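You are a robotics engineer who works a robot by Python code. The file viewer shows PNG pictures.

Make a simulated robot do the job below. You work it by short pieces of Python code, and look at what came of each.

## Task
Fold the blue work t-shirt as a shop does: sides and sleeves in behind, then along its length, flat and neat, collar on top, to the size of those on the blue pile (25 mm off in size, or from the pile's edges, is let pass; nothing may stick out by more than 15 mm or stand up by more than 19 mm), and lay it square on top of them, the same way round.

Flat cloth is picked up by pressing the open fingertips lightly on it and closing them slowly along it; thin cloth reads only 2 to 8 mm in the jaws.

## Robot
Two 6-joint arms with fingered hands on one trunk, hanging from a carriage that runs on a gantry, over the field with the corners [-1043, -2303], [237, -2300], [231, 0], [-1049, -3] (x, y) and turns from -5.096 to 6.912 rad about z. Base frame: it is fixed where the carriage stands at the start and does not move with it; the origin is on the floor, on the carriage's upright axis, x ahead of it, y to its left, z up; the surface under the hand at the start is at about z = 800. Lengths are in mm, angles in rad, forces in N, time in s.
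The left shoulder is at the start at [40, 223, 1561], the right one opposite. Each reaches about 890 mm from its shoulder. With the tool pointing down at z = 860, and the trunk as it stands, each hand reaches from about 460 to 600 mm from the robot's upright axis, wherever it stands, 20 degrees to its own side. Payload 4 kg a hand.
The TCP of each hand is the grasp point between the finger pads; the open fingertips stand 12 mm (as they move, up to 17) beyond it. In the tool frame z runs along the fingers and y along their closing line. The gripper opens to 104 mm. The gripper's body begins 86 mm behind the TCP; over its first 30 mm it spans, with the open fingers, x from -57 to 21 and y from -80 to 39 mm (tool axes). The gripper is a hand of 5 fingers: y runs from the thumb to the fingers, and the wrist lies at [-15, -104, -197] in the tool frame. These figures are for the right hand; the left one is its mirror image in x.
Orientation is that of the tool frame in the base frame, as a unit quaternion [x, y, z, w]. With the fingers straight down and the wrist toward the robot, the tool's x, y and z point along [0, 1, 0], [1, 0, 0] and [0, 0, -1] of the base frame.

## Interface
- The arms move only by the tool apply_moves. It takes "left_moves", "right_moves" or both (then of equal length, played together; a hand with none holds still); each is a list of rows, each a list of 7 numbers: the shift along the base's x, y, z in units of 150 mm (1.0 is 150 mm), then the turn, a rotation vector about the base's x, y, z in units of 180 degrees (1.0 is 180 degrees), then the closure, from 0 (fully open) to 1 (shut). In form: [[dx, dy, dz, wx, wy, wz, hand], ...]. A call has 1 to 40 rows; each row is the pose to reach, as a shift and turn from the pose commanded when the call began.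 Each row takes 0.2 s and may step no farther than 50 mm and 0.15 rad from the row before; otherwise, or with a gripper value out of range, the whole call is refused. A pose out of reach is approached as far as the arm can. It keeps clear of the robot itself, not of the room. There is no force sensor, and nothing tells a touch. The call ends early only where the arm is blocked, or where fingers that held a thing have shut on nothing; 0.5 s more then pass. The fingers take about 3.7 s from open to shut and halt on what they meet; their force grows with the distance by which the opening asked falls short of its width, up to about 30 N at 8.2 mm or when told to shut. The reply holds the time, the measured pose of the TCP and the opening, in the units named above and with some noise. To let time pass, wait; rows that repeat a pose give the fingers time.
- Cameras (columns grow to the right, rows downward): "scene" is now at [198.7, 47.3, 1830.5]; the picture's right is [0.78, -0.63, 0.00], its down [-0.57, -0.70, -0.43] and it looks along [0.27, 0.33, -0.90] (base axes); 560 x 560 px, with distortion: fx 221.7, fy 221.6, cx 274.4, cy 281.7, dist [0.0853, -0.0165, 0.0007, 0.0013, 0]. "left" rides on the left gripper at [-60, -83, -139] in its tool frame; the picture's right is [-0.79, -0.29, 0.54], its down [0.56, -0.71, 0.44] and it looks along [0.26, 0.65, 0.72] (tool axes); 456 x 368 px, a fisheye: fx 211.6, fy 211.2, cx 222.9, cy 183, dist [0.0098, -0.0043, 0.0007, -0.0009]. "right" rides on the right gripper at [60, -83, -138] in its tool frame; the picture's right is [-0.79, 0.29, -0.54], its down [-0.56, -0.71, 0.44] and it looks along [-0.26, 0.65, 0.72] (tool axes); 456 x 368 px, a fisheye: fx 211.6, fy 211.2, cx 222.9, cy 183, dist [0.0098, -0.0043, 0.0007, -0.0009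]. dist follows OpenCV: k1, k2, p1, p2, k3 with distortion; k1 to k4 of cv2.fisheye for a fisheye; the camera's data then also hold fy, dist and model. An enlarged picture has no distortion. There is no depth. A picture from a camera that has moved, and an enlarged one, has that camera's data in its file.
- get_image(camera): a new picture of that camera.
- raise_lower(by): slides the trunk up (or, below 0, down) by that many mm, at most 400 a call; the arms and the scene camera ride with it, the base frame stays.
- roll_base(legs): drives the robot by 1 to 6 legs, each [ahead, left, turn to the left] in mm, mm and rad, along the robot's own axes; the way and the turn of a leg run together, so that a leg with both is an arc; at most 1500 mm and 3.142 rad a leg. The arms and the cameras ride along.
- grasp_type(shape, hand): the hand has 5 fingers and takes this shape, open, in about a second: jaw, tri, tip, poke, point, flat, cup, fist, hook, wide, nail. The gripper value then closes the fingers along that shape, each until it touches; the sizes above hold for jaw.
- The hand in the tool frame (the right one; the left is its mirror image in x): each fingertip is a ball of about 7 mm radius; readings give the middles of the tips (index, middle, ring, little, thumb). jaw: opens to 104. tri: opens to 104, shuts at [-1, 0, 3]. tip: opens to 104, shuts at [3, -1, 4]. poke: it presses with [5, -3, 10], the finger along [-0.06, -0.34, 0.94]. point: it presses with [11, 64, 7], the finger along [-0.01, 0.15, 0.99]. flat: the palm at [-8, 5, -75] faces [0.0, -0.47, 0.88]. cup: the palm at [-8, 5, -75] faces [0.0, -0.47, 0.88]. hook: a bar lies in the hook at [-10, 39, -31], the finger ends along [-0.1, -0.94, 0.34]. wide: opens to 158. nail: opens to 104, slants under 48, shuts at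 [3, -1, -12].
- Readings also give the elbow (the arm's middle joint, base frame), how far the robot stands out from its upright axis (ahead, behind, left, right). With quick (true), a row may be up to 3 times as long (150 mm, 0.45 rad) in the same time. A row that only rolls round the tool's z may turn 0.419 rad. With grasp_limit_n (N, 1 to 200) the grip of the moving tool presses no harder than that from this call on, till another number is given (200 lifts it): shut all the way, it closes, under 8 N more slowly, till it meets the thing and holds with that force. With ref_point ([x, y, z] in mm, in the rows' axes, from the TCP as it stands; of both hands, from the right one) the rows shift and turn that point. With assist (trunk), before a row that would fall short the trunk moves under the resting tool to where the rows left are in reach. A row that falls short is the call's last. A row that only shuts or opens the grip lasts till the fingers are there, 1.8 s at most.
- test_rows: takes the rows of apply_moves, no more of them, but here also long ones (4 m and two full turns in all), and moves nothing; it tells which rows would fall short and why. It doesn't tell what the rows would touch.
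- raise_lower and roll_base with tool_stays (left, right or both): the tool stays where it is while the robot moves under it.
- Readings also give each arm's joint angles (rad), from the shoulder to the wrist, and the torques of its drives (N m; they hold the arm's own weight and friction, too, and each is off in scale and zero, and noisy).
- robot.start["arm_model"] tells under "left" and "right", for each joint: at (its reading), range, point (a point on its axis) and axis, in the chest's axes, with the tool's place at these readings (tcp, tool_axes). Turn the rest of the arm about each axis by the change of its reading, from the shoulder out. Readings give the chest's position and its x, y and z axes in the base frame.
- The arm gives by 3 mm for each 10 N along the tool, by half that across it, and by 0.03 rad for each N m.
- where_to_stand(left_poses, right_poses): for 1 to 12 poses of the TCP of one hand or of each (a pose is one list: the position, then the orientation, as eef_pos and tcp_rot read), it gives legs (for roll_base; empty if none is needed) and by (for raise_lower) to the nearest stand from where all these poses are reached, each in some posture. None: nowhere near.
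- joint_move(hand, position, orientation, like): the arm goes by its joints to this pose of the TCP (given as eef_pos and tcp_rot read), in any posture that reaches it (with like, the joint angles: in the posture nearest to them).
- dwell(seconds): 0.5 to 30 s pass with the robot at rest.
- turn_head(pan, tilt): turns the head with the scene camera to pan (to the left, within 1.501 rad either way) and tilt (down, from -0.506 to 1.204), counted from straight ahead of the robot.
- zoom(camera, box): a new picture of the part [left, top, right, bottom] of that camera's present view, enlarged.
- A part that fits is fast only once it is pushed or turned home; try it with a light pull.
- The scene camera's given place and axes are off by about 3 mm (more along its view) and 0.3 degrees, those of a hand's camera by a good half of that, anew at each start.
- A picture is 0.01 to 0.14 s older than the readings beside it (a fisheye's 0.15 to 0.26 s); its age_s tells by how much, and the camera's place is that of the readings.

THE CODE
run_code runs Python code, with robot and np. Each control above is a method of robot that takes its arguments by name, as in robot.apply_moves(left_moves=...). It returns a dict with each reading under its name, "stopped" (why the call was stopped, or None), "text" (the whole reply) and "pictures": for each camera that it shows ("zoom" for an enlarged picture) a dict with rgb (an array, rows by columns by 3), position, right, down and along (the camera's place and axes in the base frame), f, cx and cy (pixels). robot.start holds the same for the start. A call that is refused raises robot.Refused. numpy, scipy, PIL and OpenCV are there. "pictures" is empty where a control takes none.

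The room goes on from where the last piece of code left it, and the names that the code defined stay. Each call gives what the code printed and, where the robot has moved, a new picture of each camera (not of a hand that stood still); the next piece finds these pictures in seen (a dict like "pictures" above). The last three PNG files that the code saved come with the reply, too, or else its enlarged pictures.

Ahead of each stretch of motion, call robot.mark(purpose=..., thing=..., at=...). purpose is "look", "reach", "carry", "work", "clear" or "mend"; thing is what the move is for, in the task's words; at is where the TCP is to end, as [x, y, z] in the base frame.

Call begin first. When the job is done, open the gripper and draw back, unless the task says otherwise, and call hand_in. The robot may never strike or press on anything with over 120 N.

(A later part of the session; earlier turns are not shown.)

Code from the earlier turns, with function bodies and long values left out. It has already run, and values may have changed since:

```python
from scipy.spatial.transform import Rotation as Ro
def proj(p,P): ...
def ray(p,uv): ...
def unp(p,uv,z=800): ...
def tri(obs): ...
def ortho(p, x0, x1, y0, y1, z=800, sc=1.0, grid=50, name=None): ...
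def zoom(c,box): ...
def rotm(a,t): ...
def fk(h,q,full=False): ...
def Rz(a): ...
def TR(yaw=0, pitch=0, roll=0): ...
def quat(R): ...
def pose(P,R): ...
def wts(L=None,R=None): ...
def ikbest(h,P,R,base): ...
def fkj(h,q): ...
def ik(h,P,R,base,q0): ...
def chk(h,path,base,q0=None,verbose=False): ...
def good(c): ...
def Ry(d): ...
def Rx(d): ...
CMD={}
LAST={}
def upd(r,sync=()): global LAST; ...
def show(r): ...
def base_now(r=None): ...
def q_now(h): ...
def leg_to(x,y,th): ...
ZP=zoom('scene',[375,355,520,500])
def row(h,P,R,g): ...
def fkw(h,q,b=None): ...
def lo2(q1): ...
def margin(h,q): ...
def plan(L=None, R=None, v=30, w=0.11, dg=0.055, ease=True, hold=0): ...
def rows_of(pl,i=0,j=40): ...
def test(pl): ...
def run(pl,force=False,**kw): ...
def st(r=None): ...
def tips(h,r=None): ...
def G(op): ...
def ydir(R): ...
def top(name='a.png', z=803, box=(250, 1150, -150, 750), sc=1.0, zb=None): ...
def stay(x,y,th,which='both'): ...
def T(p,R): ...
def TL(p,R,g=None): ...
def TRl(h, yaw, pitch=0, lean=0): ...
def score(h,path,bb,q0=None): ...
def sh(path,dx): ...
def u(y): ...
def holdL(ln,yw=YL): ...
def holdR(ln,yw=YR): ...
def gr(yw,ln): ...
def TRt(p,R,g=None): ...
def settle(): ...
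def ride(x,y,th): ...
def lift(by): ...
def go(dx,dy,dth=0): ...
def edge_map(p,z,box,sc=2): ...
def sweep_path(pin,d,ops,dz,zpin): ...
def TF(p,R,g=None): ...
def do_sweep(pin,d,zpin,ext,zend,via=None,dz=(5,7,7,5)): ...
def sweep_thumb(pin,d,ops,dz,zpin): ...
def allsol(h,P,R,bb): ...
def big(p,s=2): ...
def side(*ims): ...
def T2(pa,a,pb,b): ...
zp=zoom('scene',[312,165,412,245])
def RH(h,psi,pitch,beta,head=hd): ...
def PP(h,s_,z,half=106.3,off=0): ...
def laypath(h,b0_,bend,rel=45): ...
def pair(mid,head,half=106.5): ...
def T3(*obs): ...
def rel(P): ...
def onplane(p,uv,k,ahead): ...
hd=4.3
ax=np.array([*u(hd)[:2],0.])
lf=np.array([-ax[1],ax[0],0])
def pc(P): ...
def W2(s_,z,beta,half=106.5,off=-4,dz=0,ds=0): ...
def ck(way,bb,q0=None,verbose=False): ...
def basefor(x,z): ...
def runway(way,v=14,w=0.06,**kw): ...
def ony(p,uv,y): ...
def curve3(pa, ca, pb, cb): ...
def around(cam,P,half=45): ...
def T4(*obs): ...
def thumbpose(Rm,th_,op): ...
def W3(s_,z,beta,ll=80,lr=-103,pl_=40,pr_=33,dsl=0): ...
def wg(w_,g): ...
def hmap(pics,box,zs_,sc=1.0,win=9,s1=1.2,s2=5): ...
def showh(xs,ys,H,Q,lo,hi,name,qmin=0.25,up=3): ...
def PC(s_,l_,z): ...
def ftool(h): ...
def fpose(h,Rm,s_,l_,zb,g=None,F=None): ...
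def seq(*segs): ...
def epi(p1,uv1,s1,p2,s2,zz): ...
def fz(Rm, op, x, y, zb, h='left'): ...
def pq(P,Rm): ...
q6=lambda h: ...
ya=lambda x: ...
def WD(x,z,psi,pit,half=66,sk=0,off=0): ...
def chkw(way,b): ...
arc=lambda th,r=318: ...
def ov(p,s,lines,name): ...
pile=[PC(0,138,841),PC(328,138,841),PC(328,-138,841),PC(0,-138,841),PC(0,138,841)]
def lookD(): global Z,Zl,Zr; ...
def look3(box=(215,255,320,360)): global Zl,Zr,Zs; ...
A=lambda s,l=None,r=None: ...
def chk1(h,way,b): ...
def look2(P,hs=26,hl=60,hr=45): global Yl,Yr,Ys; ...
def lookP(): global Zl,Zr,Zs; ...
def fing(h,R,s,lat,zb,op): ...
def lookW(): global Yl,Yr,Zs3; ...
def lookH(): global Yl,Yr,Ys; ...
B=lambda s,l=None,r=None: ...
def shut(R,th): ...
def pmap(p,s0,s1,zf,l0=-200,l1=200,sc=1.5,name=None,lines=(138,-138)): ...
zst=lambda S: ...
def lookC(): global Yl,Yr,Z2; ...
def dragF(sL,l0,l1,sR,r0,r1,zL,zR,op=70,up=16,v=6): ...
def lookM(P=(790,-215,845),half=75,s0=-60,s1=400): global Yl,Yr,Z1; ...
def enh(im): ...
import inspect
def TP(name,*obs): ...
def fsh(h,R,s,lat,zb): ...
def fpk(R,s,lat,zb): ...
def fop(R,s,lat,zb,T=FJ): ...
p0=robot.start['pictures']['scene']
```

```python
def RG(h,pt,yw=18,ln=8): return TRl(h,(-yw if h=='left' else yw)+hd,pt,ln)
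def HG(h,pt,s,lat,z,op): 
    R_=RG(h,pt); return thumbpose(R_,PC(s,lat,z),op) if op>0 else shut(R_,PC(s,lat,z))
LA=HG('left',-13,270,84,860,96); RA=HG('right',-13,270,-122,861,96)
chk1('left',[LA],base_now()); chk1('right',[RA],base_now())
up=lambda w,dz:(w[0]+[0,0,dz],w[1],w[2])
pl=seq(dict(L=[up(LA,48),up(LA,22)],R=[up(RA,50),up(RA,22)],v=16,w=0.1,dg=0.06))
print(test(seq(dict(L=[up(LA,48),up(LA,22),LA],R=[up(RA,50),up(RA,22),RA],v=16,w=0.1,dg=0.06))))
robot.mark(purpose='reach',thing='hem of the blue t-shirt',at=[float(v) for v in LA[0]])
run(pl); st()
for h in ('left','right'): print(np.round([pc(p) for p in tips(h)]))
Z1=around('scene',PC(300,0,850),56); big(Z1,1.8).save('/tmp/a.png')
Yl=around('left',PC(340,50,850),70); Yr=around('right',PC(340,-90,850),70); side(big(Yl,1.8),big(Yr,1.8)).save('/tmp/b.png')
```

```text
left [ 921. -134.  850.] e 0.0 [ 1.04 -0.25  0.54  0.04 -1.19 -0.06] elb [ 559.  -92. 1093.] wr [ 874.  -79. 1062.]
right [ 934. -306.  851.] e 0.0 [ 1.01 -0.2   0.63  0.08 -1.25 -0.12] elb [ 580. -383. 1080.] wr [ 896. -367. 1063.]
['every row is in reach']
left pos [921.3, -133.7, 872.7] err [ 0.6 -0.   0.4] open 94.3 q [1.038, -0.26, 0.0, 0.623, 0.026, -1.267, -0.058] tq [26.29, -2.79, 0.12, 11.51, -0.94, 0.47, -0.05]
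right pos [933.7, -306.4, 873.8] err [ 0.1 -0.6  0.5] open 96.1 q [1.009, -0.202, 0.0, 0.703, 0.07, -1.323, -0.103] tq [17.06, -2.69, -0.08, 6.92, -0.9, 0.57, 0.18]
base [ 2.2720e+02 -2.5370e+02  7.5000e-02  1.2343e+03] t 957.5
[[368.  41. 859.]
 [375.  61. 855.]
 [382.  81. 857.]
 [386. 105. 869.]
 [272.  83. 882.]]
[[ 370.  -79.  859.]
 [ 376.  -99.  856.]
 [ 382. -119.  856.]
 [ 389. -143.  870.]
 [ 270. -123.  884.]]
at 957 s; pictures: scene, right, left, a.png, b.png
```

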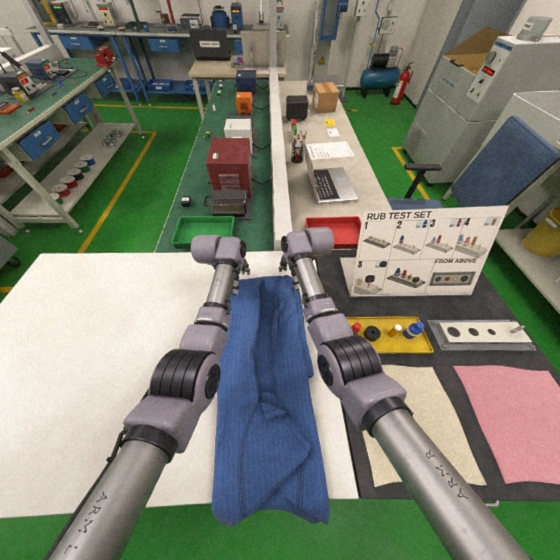

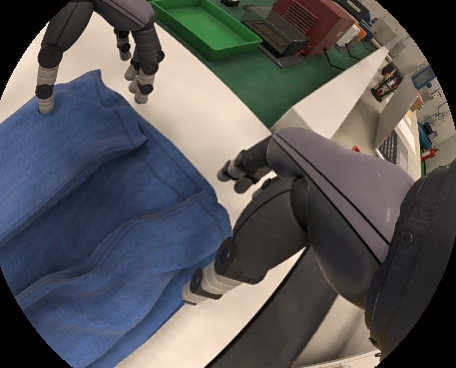

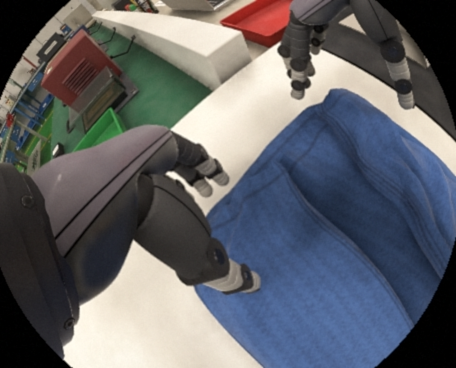

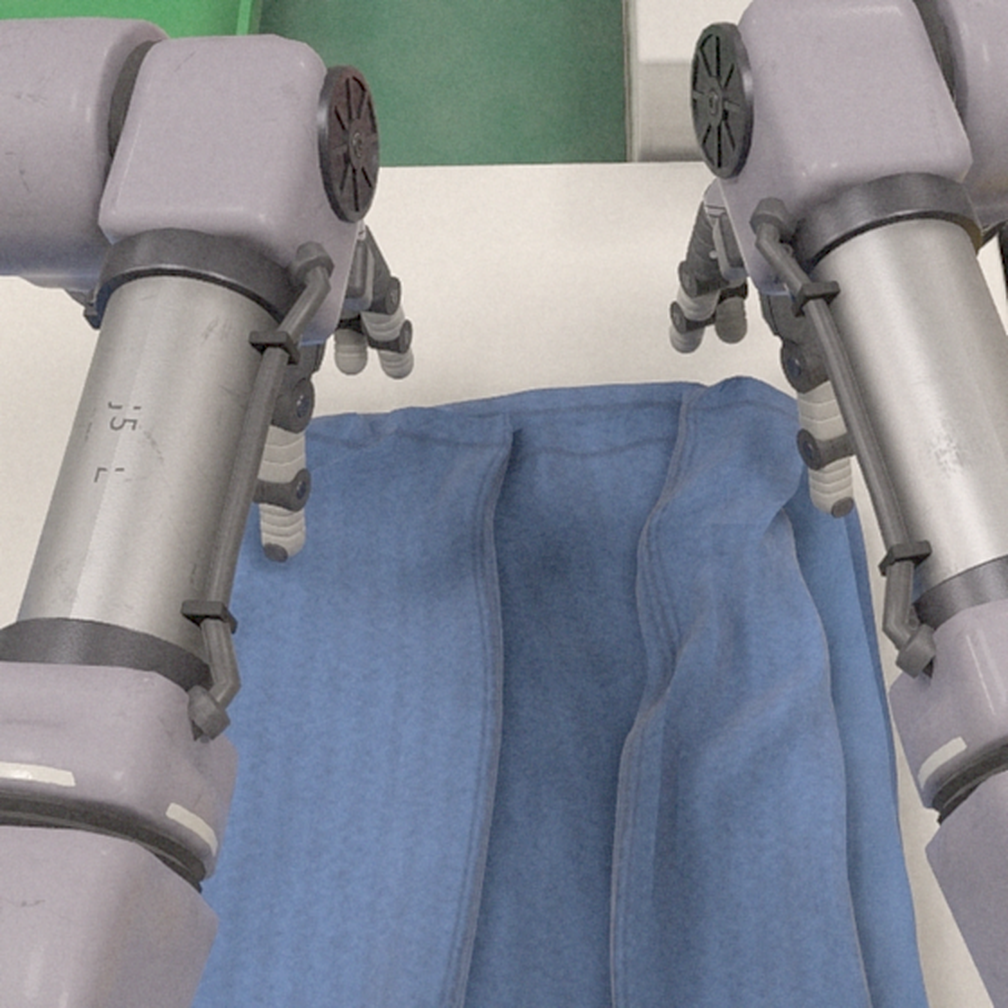

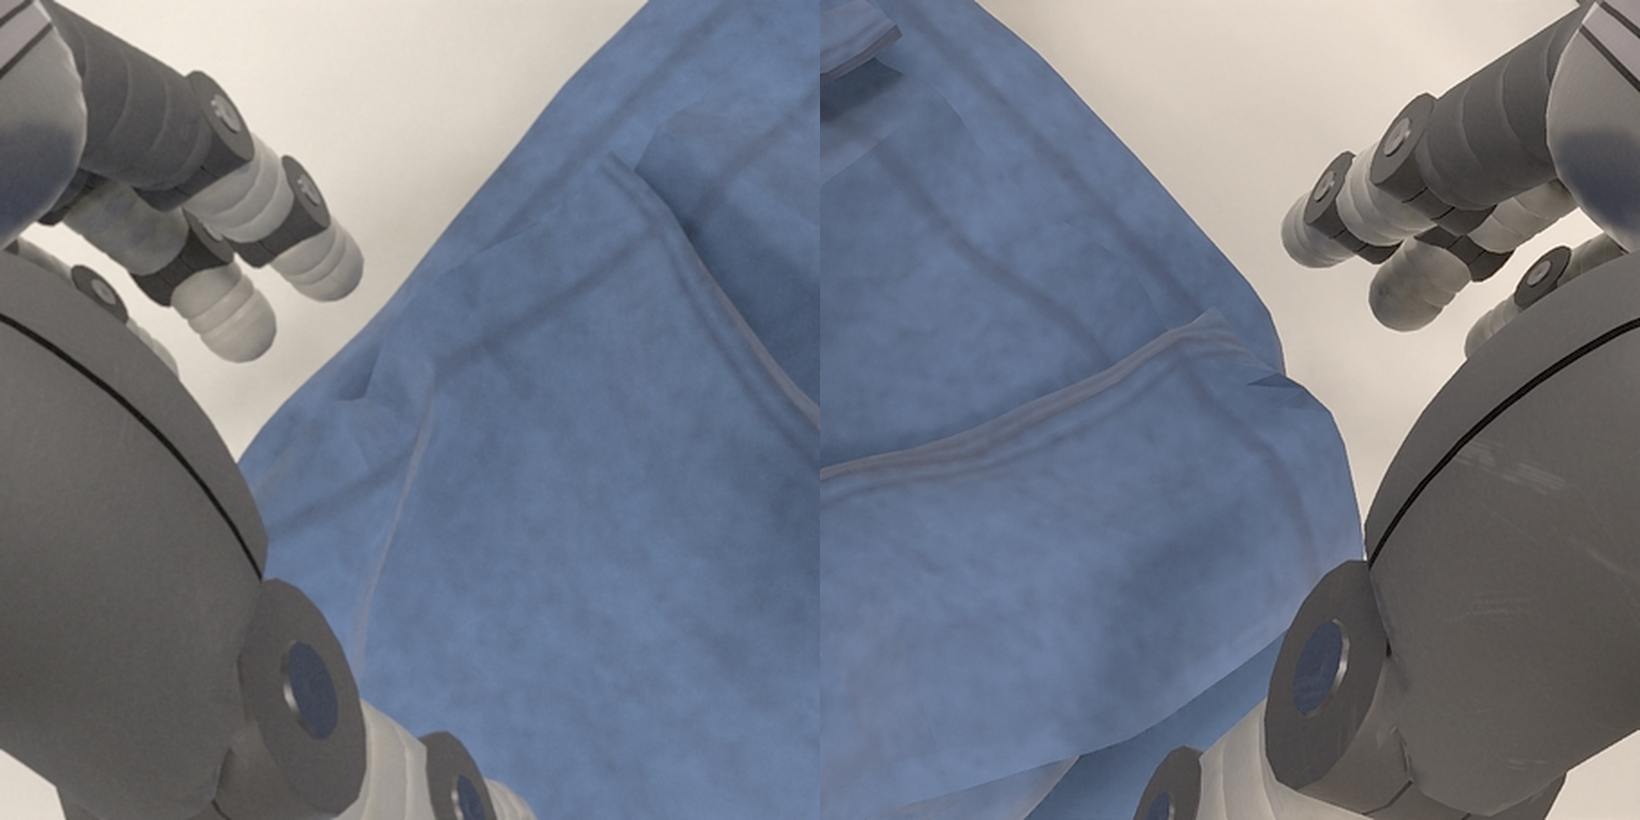

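```python
Xl=around('left',PC(335,-95,850),40); Xr=around('right',PC(335,75,850),44)
big(Xl,2).save('/tmp/a.png'); big(Xr,2).save('/tmp/b.png')
Xs=around('scene',PC(330,-90,850),18)
side(pmap(Yl,280,400,845,l0=-60,l1=140,sc=4),pmap(Yr,280,400,845,l0=-160,l1=40,sc=4)).save('/tmp/c.png')
```

```text
at 957 s; pictures: a.png, b.png, c.png
```

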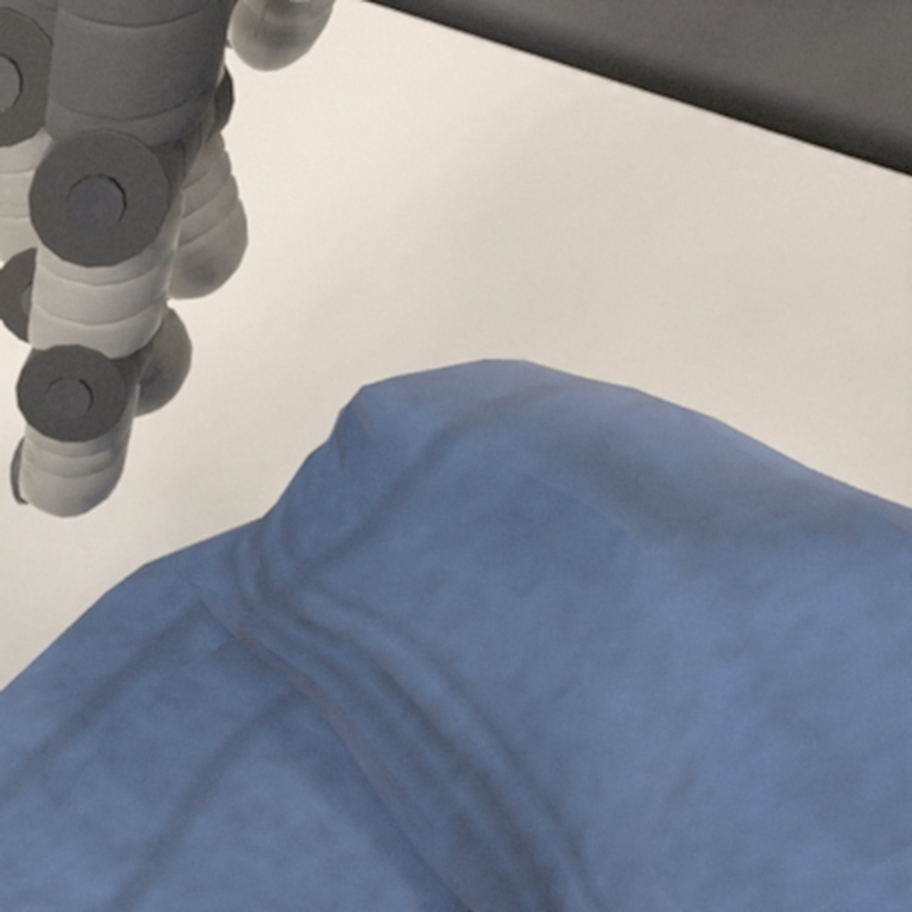

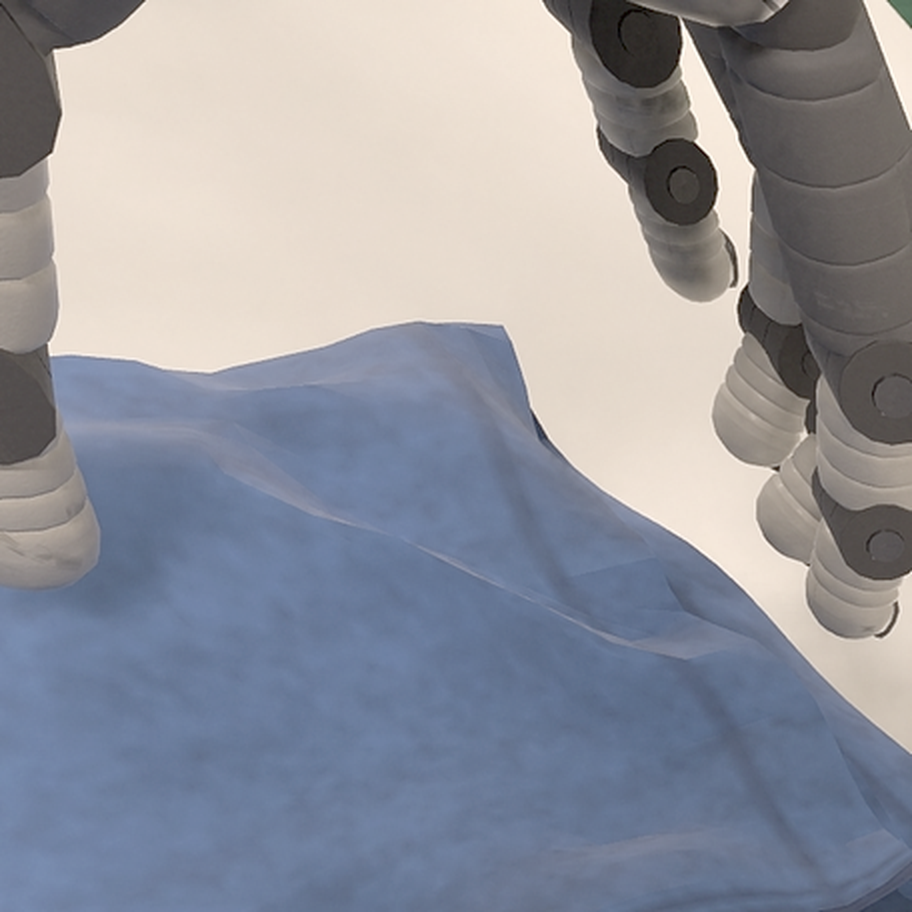

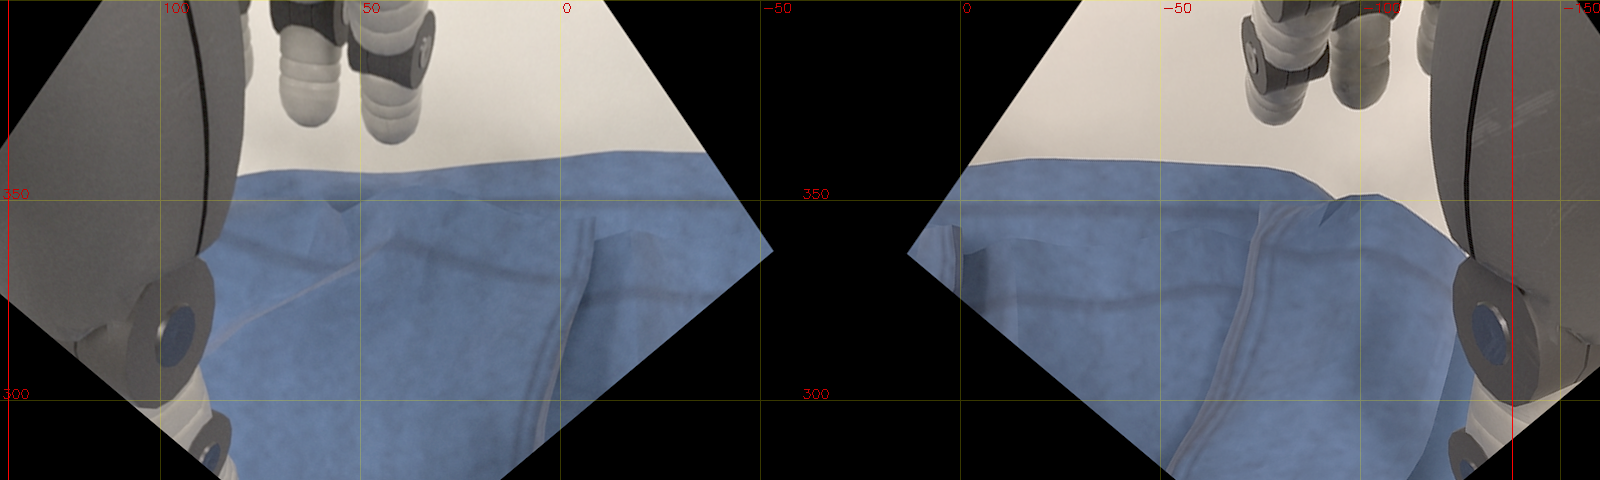

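```python
TP('panel hem R',(Xl,(145,565),2),(Yr,(450,315),1.8))
TP('notch',(Xl,(262,520),2),(Yr,(464,373),1.8))
TP('flap hem',(Xl,(362,387),2),(Yr,(510,415),1.8))
TP('flap hem2',(Xl,(345,410),2),(Yr,(470,380),1.8))
TP('strip end',(Xl,(190,585),2),(Yr,(392,310),1.8))
for z in (830,835,840,845,850,855): print(z,np.round(pc(unp(Xl,np.array([362,387])/2,z))),np.round(proj(Yr,unp(Xl,np.array([362,387])/2,z))*1.8))
TP('L corner',(Xr,(503,327),2),(Z1,(240,430),1.8))
TP('L bump',(Xr,(685,658),2),(Yl,(432,372),1.8))
for z in (835,840,845,850): print(z,np.round(pc(unp(Xr,np.array([700,555])/2,z))),np.round(proj(Yl,unp(Xr,np.array([700,555])/2,z))*1.8))
```

```text
panel hem R base [ 969.2 -281.5  840.3] pile [359.9 -83.7 840.3] e 2.2
notch base [ 959.2 -291.6  847.4] pile [349.2 -93.  847.4] e 0.3
flap hem base [ 954.  -301.4  864.4] pile [ 343.3 -102.4  864.4] e 2.9
flap hem2 base [ 949.6 -292.4  871. ] pile [339.6 -93.1 871. ] e 3.0
strip end base [ 955.1 -274.5  852.9] pile [346.4 -75.7 852.9] e 2.7
830 [ 361. -133.  830.] [608. 497.]
835 [ 358. -128.  835.] [597. 486.]
840 [ 356. -124.  840.] [586. 474.]
845 [ 354. -120.  845.] [574. 462.]
850 [ 351. -115.  850.] [561. 449.]
855 [ 349. -111.  855.] [547. 436.]
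L corner base [940.4 -94.8 861.1] pile [345.2 104.6 861.1] e 13.8
L bump base [ 933.1 -157.2  860.8] pile [333.3  42.9 860.8] e 1.9
835 [359.  79. 835.] [255. 454.]
840 [357.  75. 840.] [266. 442.]
845 [355.  71. 845.] [278. 429.]
850 [352.  67. 850.] [291. 416.]
at 957 s; pictures: none, as the robot has not moved
```

```python
def RG(h,pt,yw=15,ln=6): return TRl(h,(-yw if h=='left' else yw)+hd,pt,ln)
LA=HG('left',-15,272,81,858,94); RA=HG('right',-16,272,-116,859,94)
LB=HG('left',-16,291,77,854.5,55); RB=HG('right',-17,291,-108,855,55)
chk1('left',[LA,LB],base_now()); chk1('right',[RA,RB],base_now())
pl=seq(dict(L=[LA],R=[RA],v=8,w=0.05),dict(L=[LB],R=[RB],v=5,dg=0.05))
print(test(pl))
run(pl); st()
for h in ('left','right'): print(np.round([pc(p) for p in tips(h)]))
Xl=around('left',PC(335,-95,850),48); Xr=around('right',PC(335,60,850),48); side(big(Xl,1.8),big(Xr,1.8)).save('/tmp/a.png')
Yl=around('left',PC(335,55,850),60); Yr=around('right',PC(335,-90,850),60); side(big(Yl,1.8),big(Yr,1.8)).save('/tmp/b.png')
```

```text
left [ 922. -134.  847.] e 0.0 [ 1.11 -0.27  0.4  -0.02 -1.14  0.01] elb [ 567.  -95. 1113.] wr [ 879.  -89. 1062.]
left [ 923. -133.  848.] e 0.2 [ 1.18 -0.26  0.26 -0.   -1.09  0.01] elb [ 575.  -93. 1136.] wr [ 883.  -89. 1063.]
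right [ 935. -303.  847.] e 0.0 [ 1.09 -0.22  0.45  0.02 -1.19 -0.04] elb [ 590. -376. 1106.] wr [ 902. -352. 1063.]
right [ 935. -300.  847.] e 0.1 [ 1.16 -0.22  0.32  0.02 -1.14 -0.04] elb [ 597. -375. 1126.] wr [ 906. -347. 1064.]
['every row is in reach']
left pos [922.7, -133.2, 847.6] err [-0.1 -0.6  0. ] open 70.4 q [1.204, -0.262, 0.0, 0.211, 0.002, -1.061, 0.016] tq [27.82, -1.68, 0.06, 11.15, -1.03, 0.44, -0.05]
right pos [935.7, -300.4, 848.4] err [ 0.5 -0.7  0.9] open 25.8 q [1.169, -0.218, 0.0, 0.298, 0.023, -1.133, -0.028] tq [17.03, -2.98, -0.67, 5.48, -0.71, 0.21, 0.0]
base [ 2.2690e+02 -2.5390e+02  7.5000e-02  1.2343e+03] t 960.8
[[369.  45. 831.]
 [364.  67. 832.]
 [364.  87. 835.]
 [372. 108. 844.]
 [288.  76. 856.]]
[[ 340.  -88.  841.]
 [ 344. -105.  839.]
 [ 350. -122.  838.]
 [ 359. -141.  849.]
 [ 313. -102.  852.]]
at 962 s; pictures: scene, right, left, a.png, b.png
```

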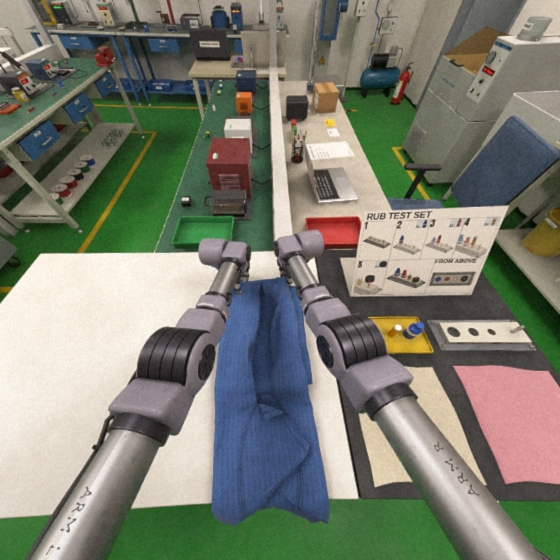

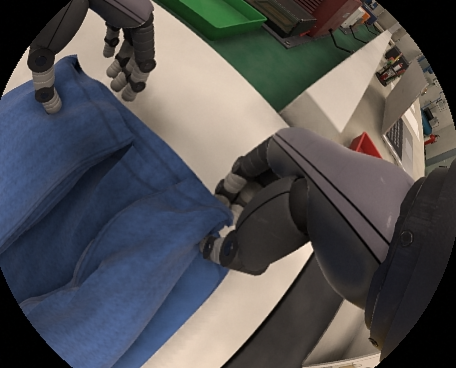

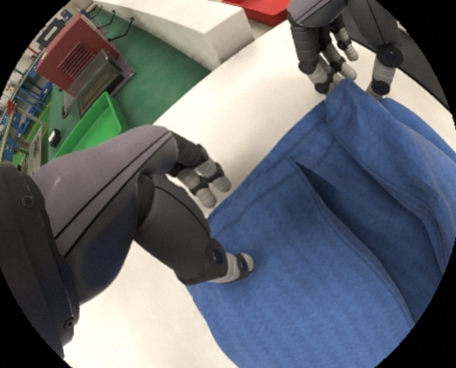

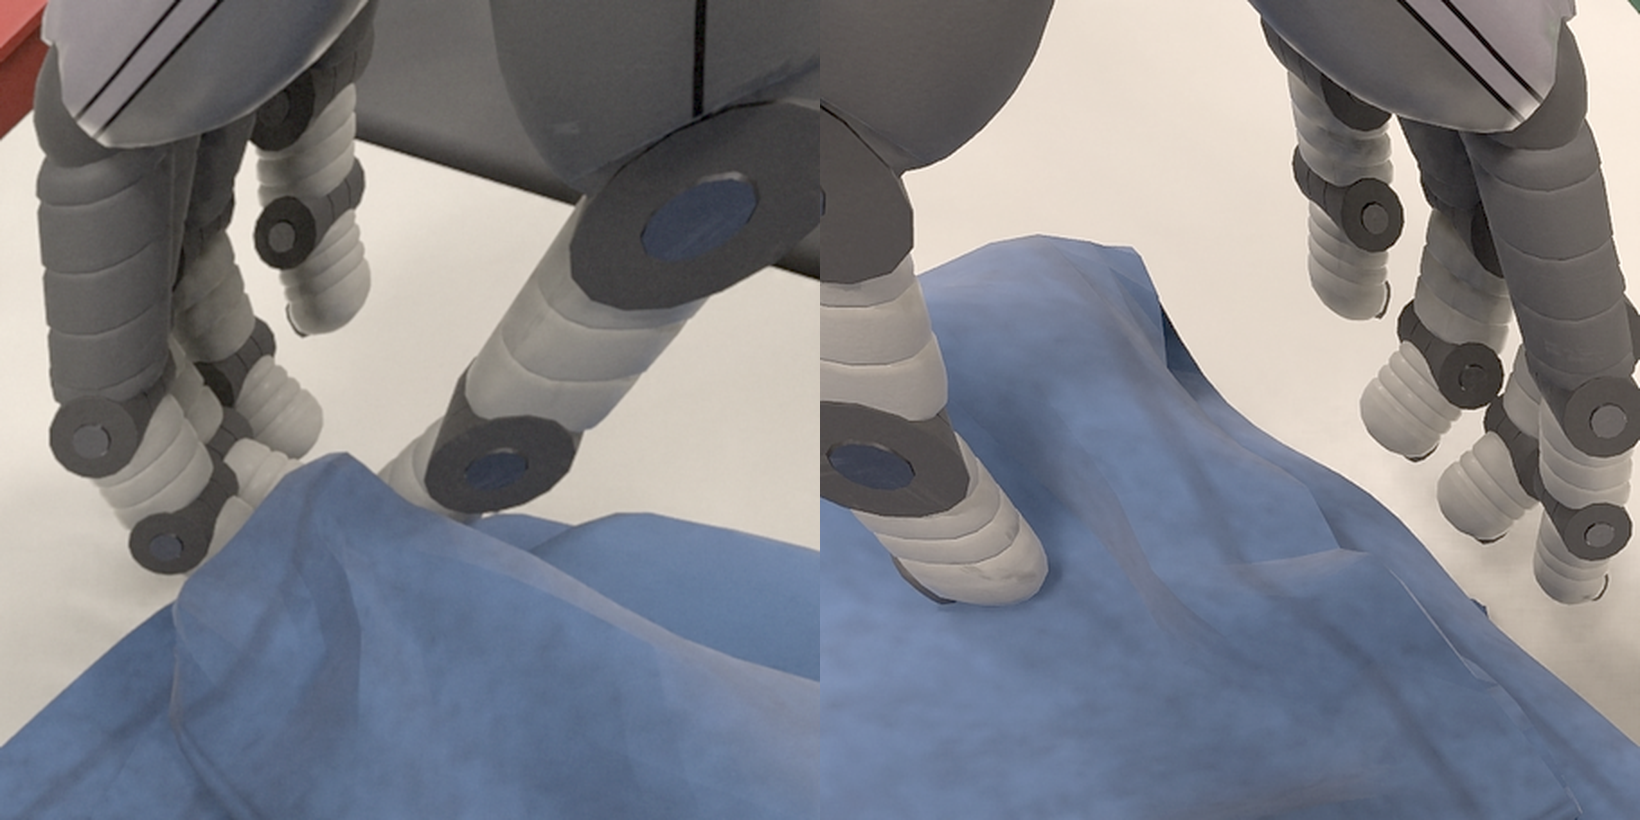

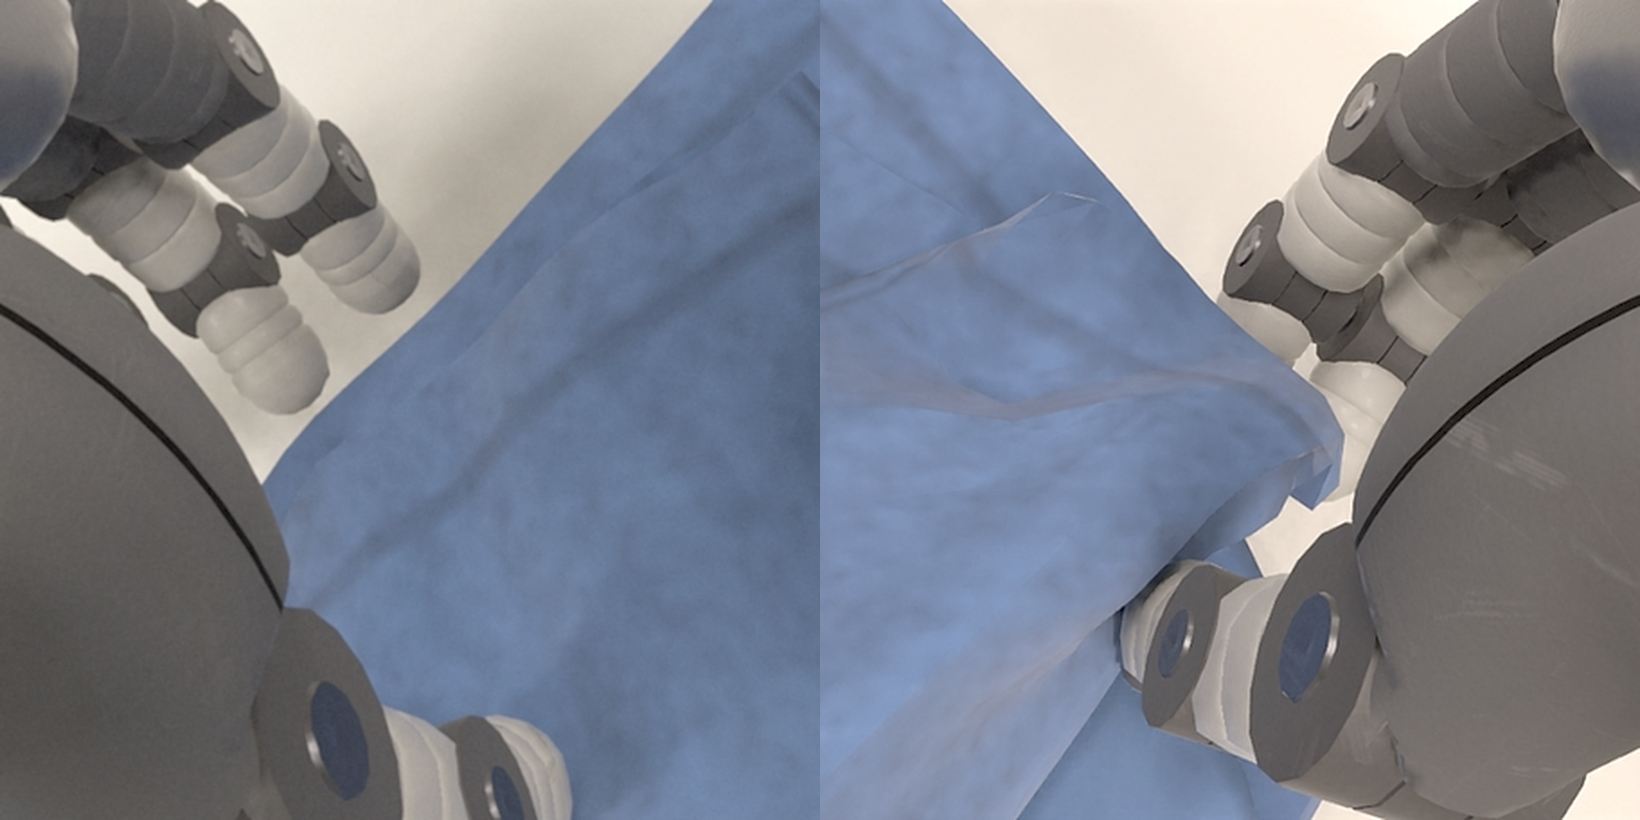

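```python
print(CMD['left']['g'],CMD['right']['g'],G(55)); print([round(x[2],3) for x in pl['right']]); print([round(x[2],3) for x in pl['left']])
r=robot.get_image(camera='right'); print(r['text'][:1500])
print(LAST['text'][:2500])
```

```text
0.47115384615384615 0.47115384615384615 0.47115384615384615
[0.079, 0.084, 0.089, 0.094, 0.096, 0.12, 0.166, 0.213, 0.26, 0.307, 0.354, 0.401, 0.448, 0.471]
[0.079, 0.084, 0.089, 0.094, 0.096, 0.12, 0.166, 0.213, 0.26, 0.307, 0.354, 0.401, 0.448, 0.471]
taken
clock: 960.8
left_eef_pos: [922.7, -133.2, 847.6]
left_tcp_rot: [0.756, 0.637, -0.129, -0.074]
left_opening: 70.4
left_shape: jaw
left_fingertips: [[-10.1, 51.3, 3.6], [9.5, 40.6, 3.3], [28.5, 35.0, 0.0], [49.8, 34.9, -11.9], [-0.7, -38.7, 2.9]]
left_joint angles: [1.204, -0.262, 0.0, 0.211, 0.002, -1.061, 0.016]
left_joint torques: [27.82, -1.68, 0.06, 11.15, -1.03, 0.44, -0.05]
left_elbow: [577.0, -93.0, 1144.0]
right_eef_pos: [935.7, -300.4, 848.4]
right_tcp_rot: [0.58, 0.799, -0.092, -0.127]
right_opening: 25.8
right_shape: jaw
right_fingertips: [[7.6, 18.7, 2.9], [-10.1, 19.2, 3.1], [-27.7, 21.1, 1.4], [-47.5, 21.4, -12.4], [0.9, -12.3, 0.3]]
right_joint angles: [1.169, -0.218, 0.0, 0.298, 0.023, -1.133, -0.028]
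right_joint torques: [17.03, -2.98, -0.67, 5.48, -0.71, 0.21, 0.0]
right_elbow: [598.0, -375.0, 1131.0]
left joints allow a turn about the tool's z of: [0.0, -0.349]
right joints allow a turn about the tool's z of: [0.349, 0.0]
trunk travel left (down, up): [-407.0, 393.0]
robot x, y, heading: [228.1, -256.1, 0.077]
stands out: [780.0, 90.0, 290.0, 290.0]
chest position: [226.9, -253.9, 1234.3]
chest axes: [[0.9972, 0.0751, -0.0002], [-0.0751, 0.9972, -0.0001], [0.0002, 0.0001, 1.0]]
head pan, tilt: [-0.099, 0.951]
at 962 s; pictures: none, as the robot has not moved
```

```python
R0=TRl('right',4+hd,-14,10)
w1=(CMD['right']['P']+ax*6-lf*6+[0,0,4],None,G(66)); w2=thumbpose(R0,PC(280,-92,884),80)
chk1('right',[w2,thumbpose(R0,PC(285,-90,859),70)],base_now())
pl=plan(R=[w1,w2],v=9,w=0.06,dg=0.06)
robot.mark(purpose='mend',thing='hem of the blue t-shirt',at=[float(v) for v in w2[0]])
run(pl); st()
for h in ('left','right'): print(np.round([pc(p) for p in tips(h)]))
Xl=around('left',PC(325,-95,850),52); Yr=around('right',PC(325,-90,850),62); side(big(Xl,1.8),big(Yr,1.8)).save('/tmp/a.png')
pmap(Yr,240,400,848,l0=-160,l1=20,sc=4).save('/tmp/b.png')
```

```text
right [ 937. -289.  875.] e 0.0 [ 1.   -0.24  0.7  -0.03 -1.29  0.19] elb [ 574. -369. 1079.] wr [ 890. -346. 1086.]
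right [ 937. -288.  851.] e 0.0 [ 1.   -0.24  0.62 -0.03 -1.21  0.19] elb [ 575. -370. 1080.] wr [ 890. -344. 1063.]
NOT RUN ['right hand would fall short: row 2 (row 2: the arm is stretched; short by 3.0 mm and 0.0 rad; another posture of the arm reaches the last pose; with assist the robot looks for a place from which the rows are in reach)']
Traceback (most recent call last):
  File "code390", line 6, in <module>
    run(pl); st()
    ~~~^^^^
  File "code19", line 37, in run
    print('NOT RUN',t);raise RuntimeError('short')
                       ^^^^^^^^^^^^^^^^^^^^^^^^^^^
RuntimeError: short
at 962 s; pictures: scene
```

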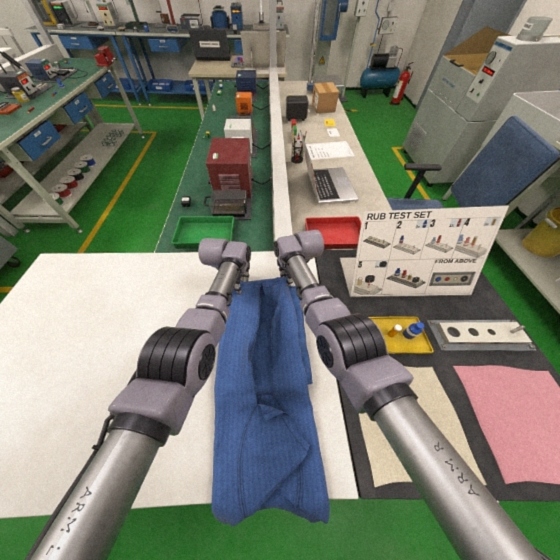

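```python
w1=(CMD['right']['P']+ax*1-lf*3+[0,0,5],TRl('right',12+hd,-15,7),G(66))
pl=plan(R=[w1,w2],v=9,w=0.06,dg=0.05)
pl['right']=[pl['right'][0]]*3+pl['right']
run(pl); st()
for h in ('left','right'): print(np.round([pc(p) for p in tips(h)]))
Xl=around('left',PC(325,-95,850),52); Yr=around('right',PC(325,-90,850),62); side(big(Xl,1.8),big(Yr,1.8)).save('/tmp/a.png')
pmap(Yr,240,400,848,l0=-160,l1=20,sc=4).save('/tmp/b.png')
```

```text
NOT RUN ['right hand would fall short: row 5, 6, 7, 8, 9, 10, 11, 12, 13 (row 5: the arm is stretched; short by 4.0 mm and 0.052 rad; another posture of the arm reaches the last pose; with assist the robot looks for a place from which the rows are in reach)']
Traceback (most recent call last):
  File "code391", line 4, in <module>
    run(pl); st()
    ~~~^^^^
  File "code19", line 37, in run
    print('NOT RUN',t);raise RuntimeError('short')
                       ^^^^^^^^^^^^^^^^^^^^^^^^^^^
RuntimeError: short
at 962 s; pictures: scene
```

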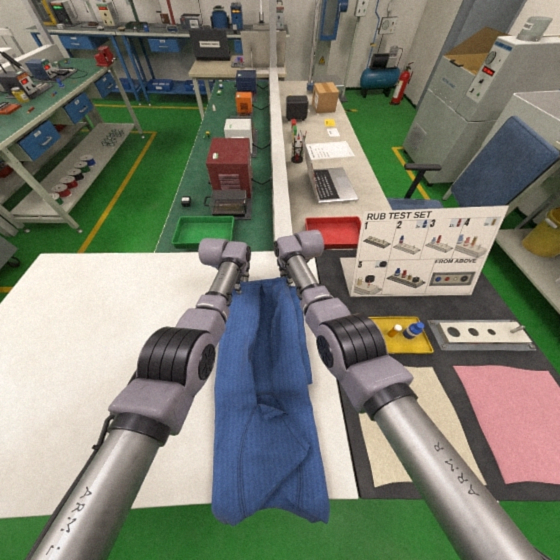

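```python
print(robot.test_rows(**rows_of(pl))['text'][:1500])
chk1('right',pl['right'][3:],base_now())
for cand in ([(CMD['right']['P']+[-3,-2,5],RG('right',-14),G(66)),w2],[(CMD['right']['P']+[-4,0,6],RG('right',-12),G(66)),thumbpose(TRl('right',8+hd,-12,8),PC(278,-95,884),80)]):
    print(test(plan(R=cand,v=9,w=0.06,dg=0.05)))
```

```text
right hand would fall short: row 5, 6, 7, 8, 9, 10, 11, 12, 13 (row 5: the arm is stretched; short by 4.0 mm and 0.052 rad; another posture of the arm reaches the last pose; with assist the robot looks for a place from which the rows are in reach)
right fingertips at the last pose, as now bent (base frame): [[954.0, -280.0, 869.0], [952.0, -297.0, 866.0], [952.0, -314.0, 867.0], [958.0, -335.0, 876.0], [921.0, -291.0, 877.0]]
right [ 935. -300.  847.] e 2.7 [ 1.19 -0.21  0.25  0.06 -1.12 -0.05] elb [ 601. -377. 1139.] wr [ 908. -351. 1064.]
right [ 936. -301.  848.] e 9.2 [ 1.2  -0.2   0.25  0.1  -1.15 -0.07] elb [ 603. -381. 1140.] wr [ 910. -359. 1065.]
right [ 936. -301.  848.] e 15.7 [ 1.21 -0.19  0.25  0.14 -1.17 -0.09] elb [ 605. -385. 1142.] wr [ 912. -366. 1065.]
right [ 936. -302.  849.] e 22.2 [ 1.21 -0.17  0.25  0.18 -1.2  -0.1 ] elb [ 606. -389. 1143.] wr [ 914. -373. 1065.]
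right [ 936. -302.  850.] e 28.6 [ 1.21 -0.16  0.25  0.22 -1.22 -0.1 ] elb [ 607. -393. 1144.] wr [ 915. -379. 1066.]
right [ 936. -303.  852.] e 33.7 [ 1.22 -0.15  0.25  0.26 -1.25 -0.1 ] elb [ 608. -396. 1146.] wr [ 916. -385. 1067.]
right [ 937. -301.  857.] e 29.1 [ 1.23 -0.16  0.25  0.25 -1.24 -0.08] elb [ 609. -395. 1148.] wr [ 917. -383. 1071.]
right [ 937. -299.  861.] e 22.0 [ 1.23 -0.16  0.25  0.22 -1.22 -0.04] elb [ 608. -392. 1149.] wr [ 917. -378. 1074.]
right [ 937. -297.  864.] e 15.0 [ 1.23 -0.17  0.25  0.2  -1.2   0.  ] elb [ 608. -389. 1149.] wr [ 917. -373. 1077.]
right [ 937. -295.  867.] e 8.0 [ 1.23 -0.18  0.25  0.17 -1.19  0.04] elb [ 607. -386. 1150.] wr [ 916. -367. 1080.]
right [ 937. -294.  869.] e 1.1 [ 1.23 -0.19  0.25  0.13 -1.17  0.08] elb [ 606. -383. 1150.] wr [ 915. -361. 1082.]
right [ 937. -292.  872.] e 0.1 [ 1.1  -0.21  0.51  0.06 -1.26  0.13] elb [ 591. -378. 1108.] wr [ 906. -355. 1084.]
right [ 937. -290.  874.] e 0.1 [ 1.03 -0.23  0.65 -0.   -1.29  0.17] elb [ 579. -372. 1087.] wr [ 895. -349. 1086.]
right [ 937. -289.  875.] e 0.0 [ 1.   -0.24  0.7  -0.03 -1.29  0.19] elb [ 574. -369. 1079.] wr [ 890. -346. 1086.]
['right hand would fall short: row 2, 3, 4, 5, 6, 7, 8, 9, 10 (row 2: the arm is stretched; short by 0.0 mm and 0.07 rad; another posture of the arm reaches the last pose; with assist the robot looks for a place from which the rows are in reach)']
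['right hand would fall short: row 2, 3, 4, 5, 6, 7, 8, 9 (row 2: the arm is stretched; short by 1.0 mm and 0.052 rad; no clear posture reaches the last pose from here; it does with the tool turned by [0.122, -0.489, -0.157] rad about the base axes; with assist the robot looks for a place from which the rows are in reach)']
at 962 s; pictures: scene
```

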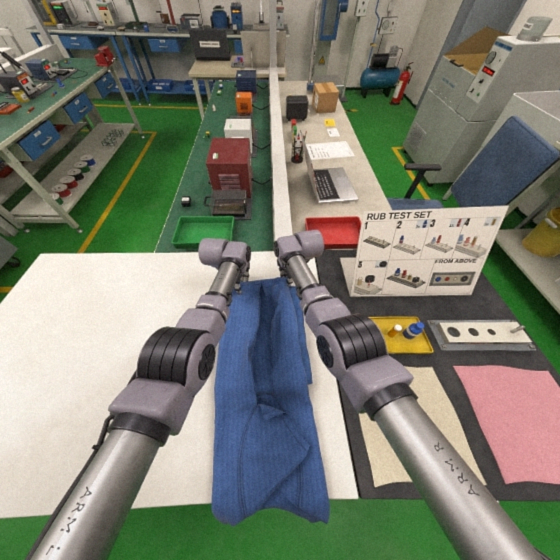

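```python
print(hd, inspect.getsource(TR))
for P,R_,g in pl['right'][3::3]: print(np.round(P+R_@np.array([-15,-104,-197.])), np.round(np.degrees(Ro.from_matrix(R_@CMD['right']['R'].T).as_rotvec()),1))
print(np.round(CMD['right']['R'],3)); print(np.round(RG('right',-17),3)); print(np.round(RB[1],3)); print(np.round(Ro.from_quat(LAST['right_tcp_rot']).as_matrix(),3))
print(np.round(w1[1],3))
```

```text
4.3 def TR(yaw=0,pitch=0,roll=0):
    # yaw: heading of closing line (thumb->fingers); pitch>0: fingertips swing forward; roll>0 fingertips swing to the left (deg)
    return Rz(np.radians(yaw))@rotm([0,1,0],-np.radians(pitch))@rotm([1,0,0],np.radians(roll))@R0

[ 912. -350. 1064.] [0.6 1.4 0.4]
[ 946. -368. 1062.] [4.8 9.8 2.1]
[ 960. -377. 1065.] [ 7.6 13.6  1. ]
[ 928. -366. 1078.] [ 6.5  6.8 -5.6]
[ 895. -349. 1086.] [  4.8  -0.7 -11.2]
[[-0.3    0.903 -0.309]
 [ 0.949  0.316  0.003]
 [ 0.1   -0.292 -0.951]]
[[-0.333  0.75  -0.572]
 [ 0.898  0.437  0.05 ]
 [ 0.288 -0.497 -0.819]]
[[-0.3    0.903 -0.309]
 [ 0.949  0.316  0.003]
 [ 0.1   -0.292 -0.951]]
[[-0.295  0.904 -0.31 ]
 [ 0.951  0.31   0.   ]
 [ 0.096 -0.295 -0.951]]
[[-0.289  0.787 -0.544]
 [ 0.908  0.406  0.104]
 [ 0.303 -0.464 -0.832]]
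at 962 s; pictures: none, as the robot has not moved
```

```python
R0=np.array([[0,1,0],[1,0,0],[0,0,-1.]])
print(np.abs(RG('right',-17)-RB[1]).max())
import types
used=set()
for k,v in list(globals().items()):
    if isinstance(v,types.FunctionType): used|={n for n in v.__code__.co_names if n in globals() and not callable(globals()[n])}
print(sorted(used))
RR0=TRl('right',4+hd,-14,10)
w1=(CMD['right']['P']+ax*2-lf*4+[0,0,5],TRl('right',12+hd,-14,7),G(66)); w2=thumbpose(RR0,PC(280,-92,884),80)
pl=plan(R=[w1,w2],v=9,w=0.06,dg=0.05)
pl['right']=[(CMD['right']['P'],CMD['right']['R'],G(60))]*2+pl['right']
run(pl); st()
for h in ('left','right'): print(np.round([pc(p) for p in tips(h)]))
Xl=around('left',PC(325,-95,850),52); Yr=around('right',PC(325,-90,850),62); side(big(Xl,1.8),big(Yr,1.8)).save('/tmp/a.png')
pmap(Yr,240,400,848,l0=-160,l1=20,sc=4).save('/tmp/b.png')
```

```text
0.0
['AM', 'CMD', 'FT', 'I3', 'Image', 'ImageDraw', 'JI', 'LAST', 'MD', 'O', 'QN', 'R0', 'SL', 'SR', 'TSH', 'YL', 'YR', 'Yl', 'Yr', 'Ys', 'Z', 'Z1', 'Z2', 'Zl', 'Zr', 'Zs', 'Zs3', 'ax', 'copy', 'cv2', 'fm', 'hd', 'lf', 'mid', 'np', 'pile', 'pitch', 'psi', 'r_', 'robot', 's', 'th', 'th0', 'thL', 'thR']
left pos [922.8, -133.1, 847.6] err [-0.  -0.5  0. ] open 54.5 q [1.189, -0.262, 0.0, 0.243, -0.002, -1.077, 0.016] tq [27.51, -2.52, 0.11, 10.97, -1.04, 0.4, -0.04]
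right pos [937.2, -289.8, 875.1] err [ 0.2 -0.4 -0.2] open 81.7 q [1.002, -0.239, 0.0, 0.696, -0.031, -1.292, 0.185] tq [17.82, -3.32, 0.24, 6.45, -0.92, 0.73, -0.02]
base [ 2.2710e+02 -2.5380e+02  7.5000e-02  1.2343e+03] t 964.9
[[354.  50. 835.]
 [358.  69. 833.]
 [364.  87. 835.]
 [372. 108. 844.]
 [292.  77. 854.]]
[[ 371.  -76.  862.]
 [ 372.  -96.  859.]
 [ 374. -115.  859.]
 [ 375. -140.  868.]
 [ 279.  -93.  884.]]
at 965 s; pictures: scene, right, a.png, b.png
```

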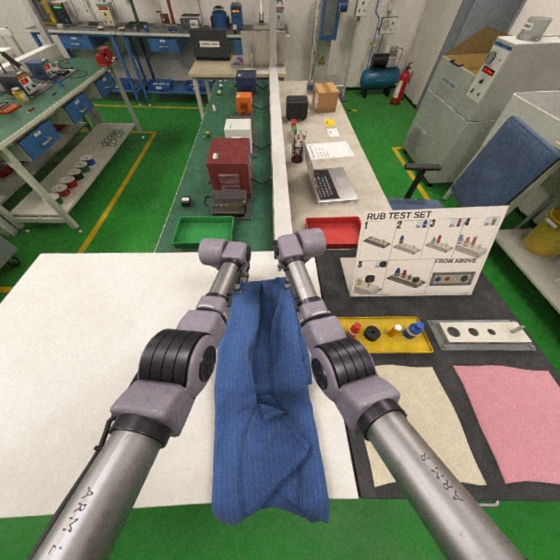

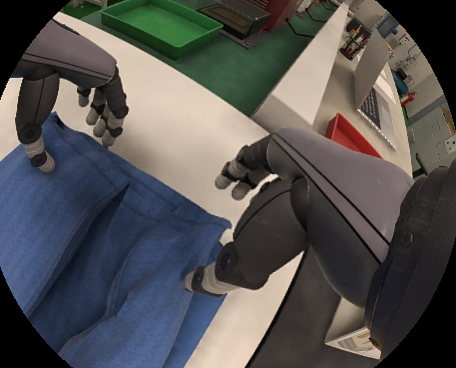

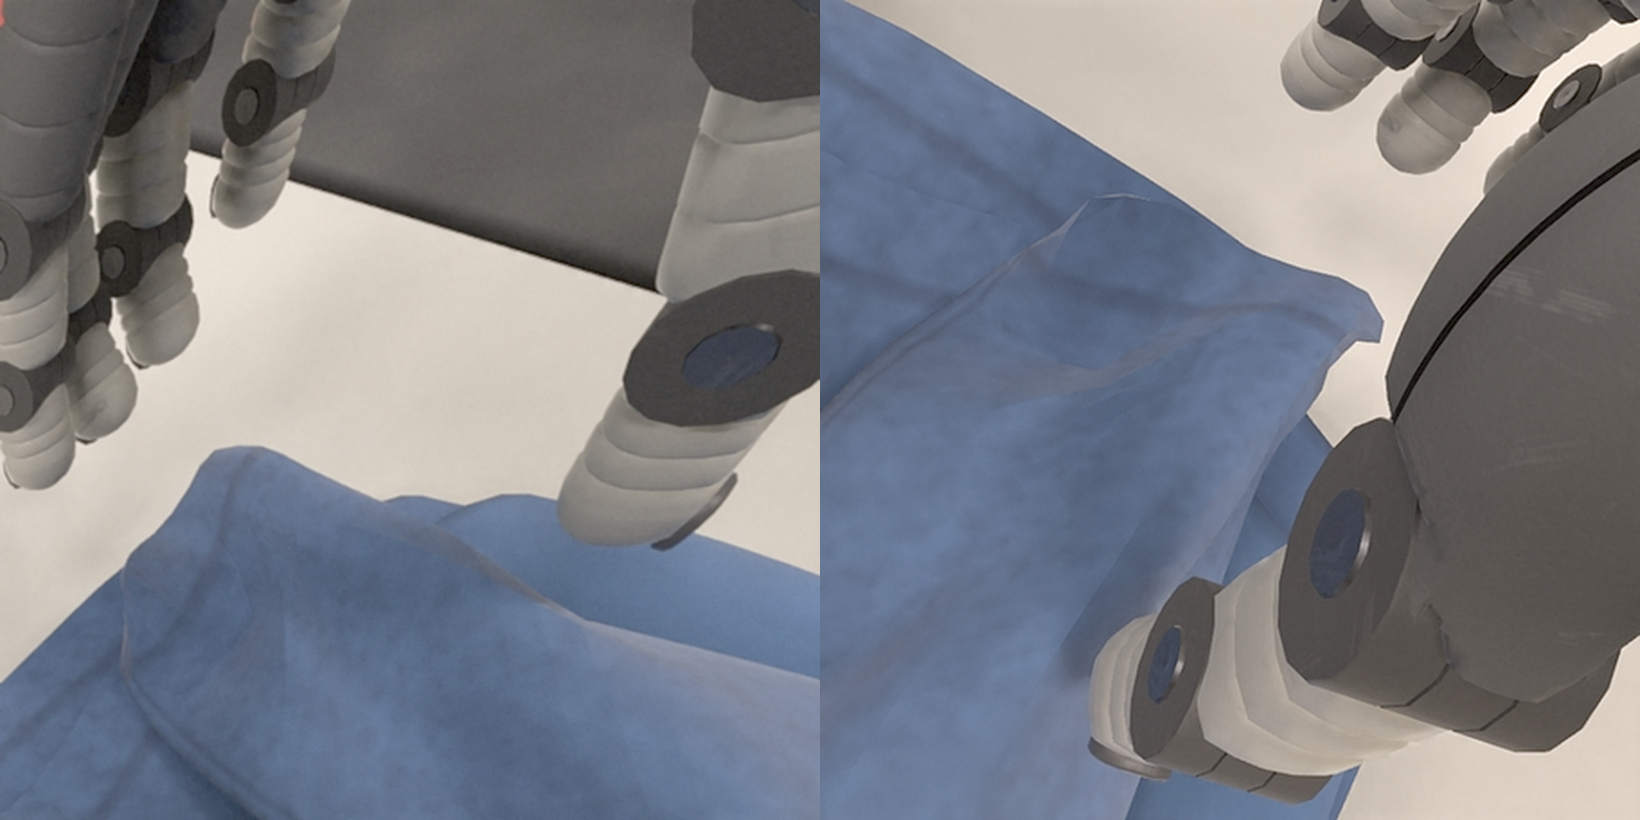

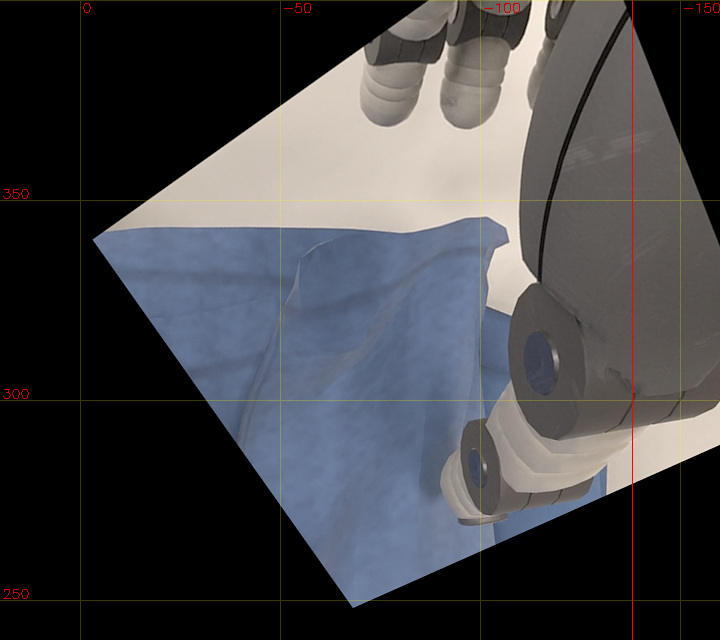

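```python
Z1=around('scene',PC(200,0,850),62); side(big(Z1,1.6),pmap(Z1,0,400,zst,sc=2.2)).save('/tmp/a.png')
Yl=around('left',PC(290,-10,850),120); Yr=around('right',PC(290,-10,850),120); side(big(Yl,1.8),big(Yr,1.8)).save('/tmp/b.png')
side(pmap(Yl,200,400,846,l0=-160,l1=160,sc=2.7),pmap(Yr,200,400,846,l0=-160,l1=160,sc=2.7)).save('/tmp/c.png')
```

```text
at 965 s; pictures: a.png, b.png, c.png
```

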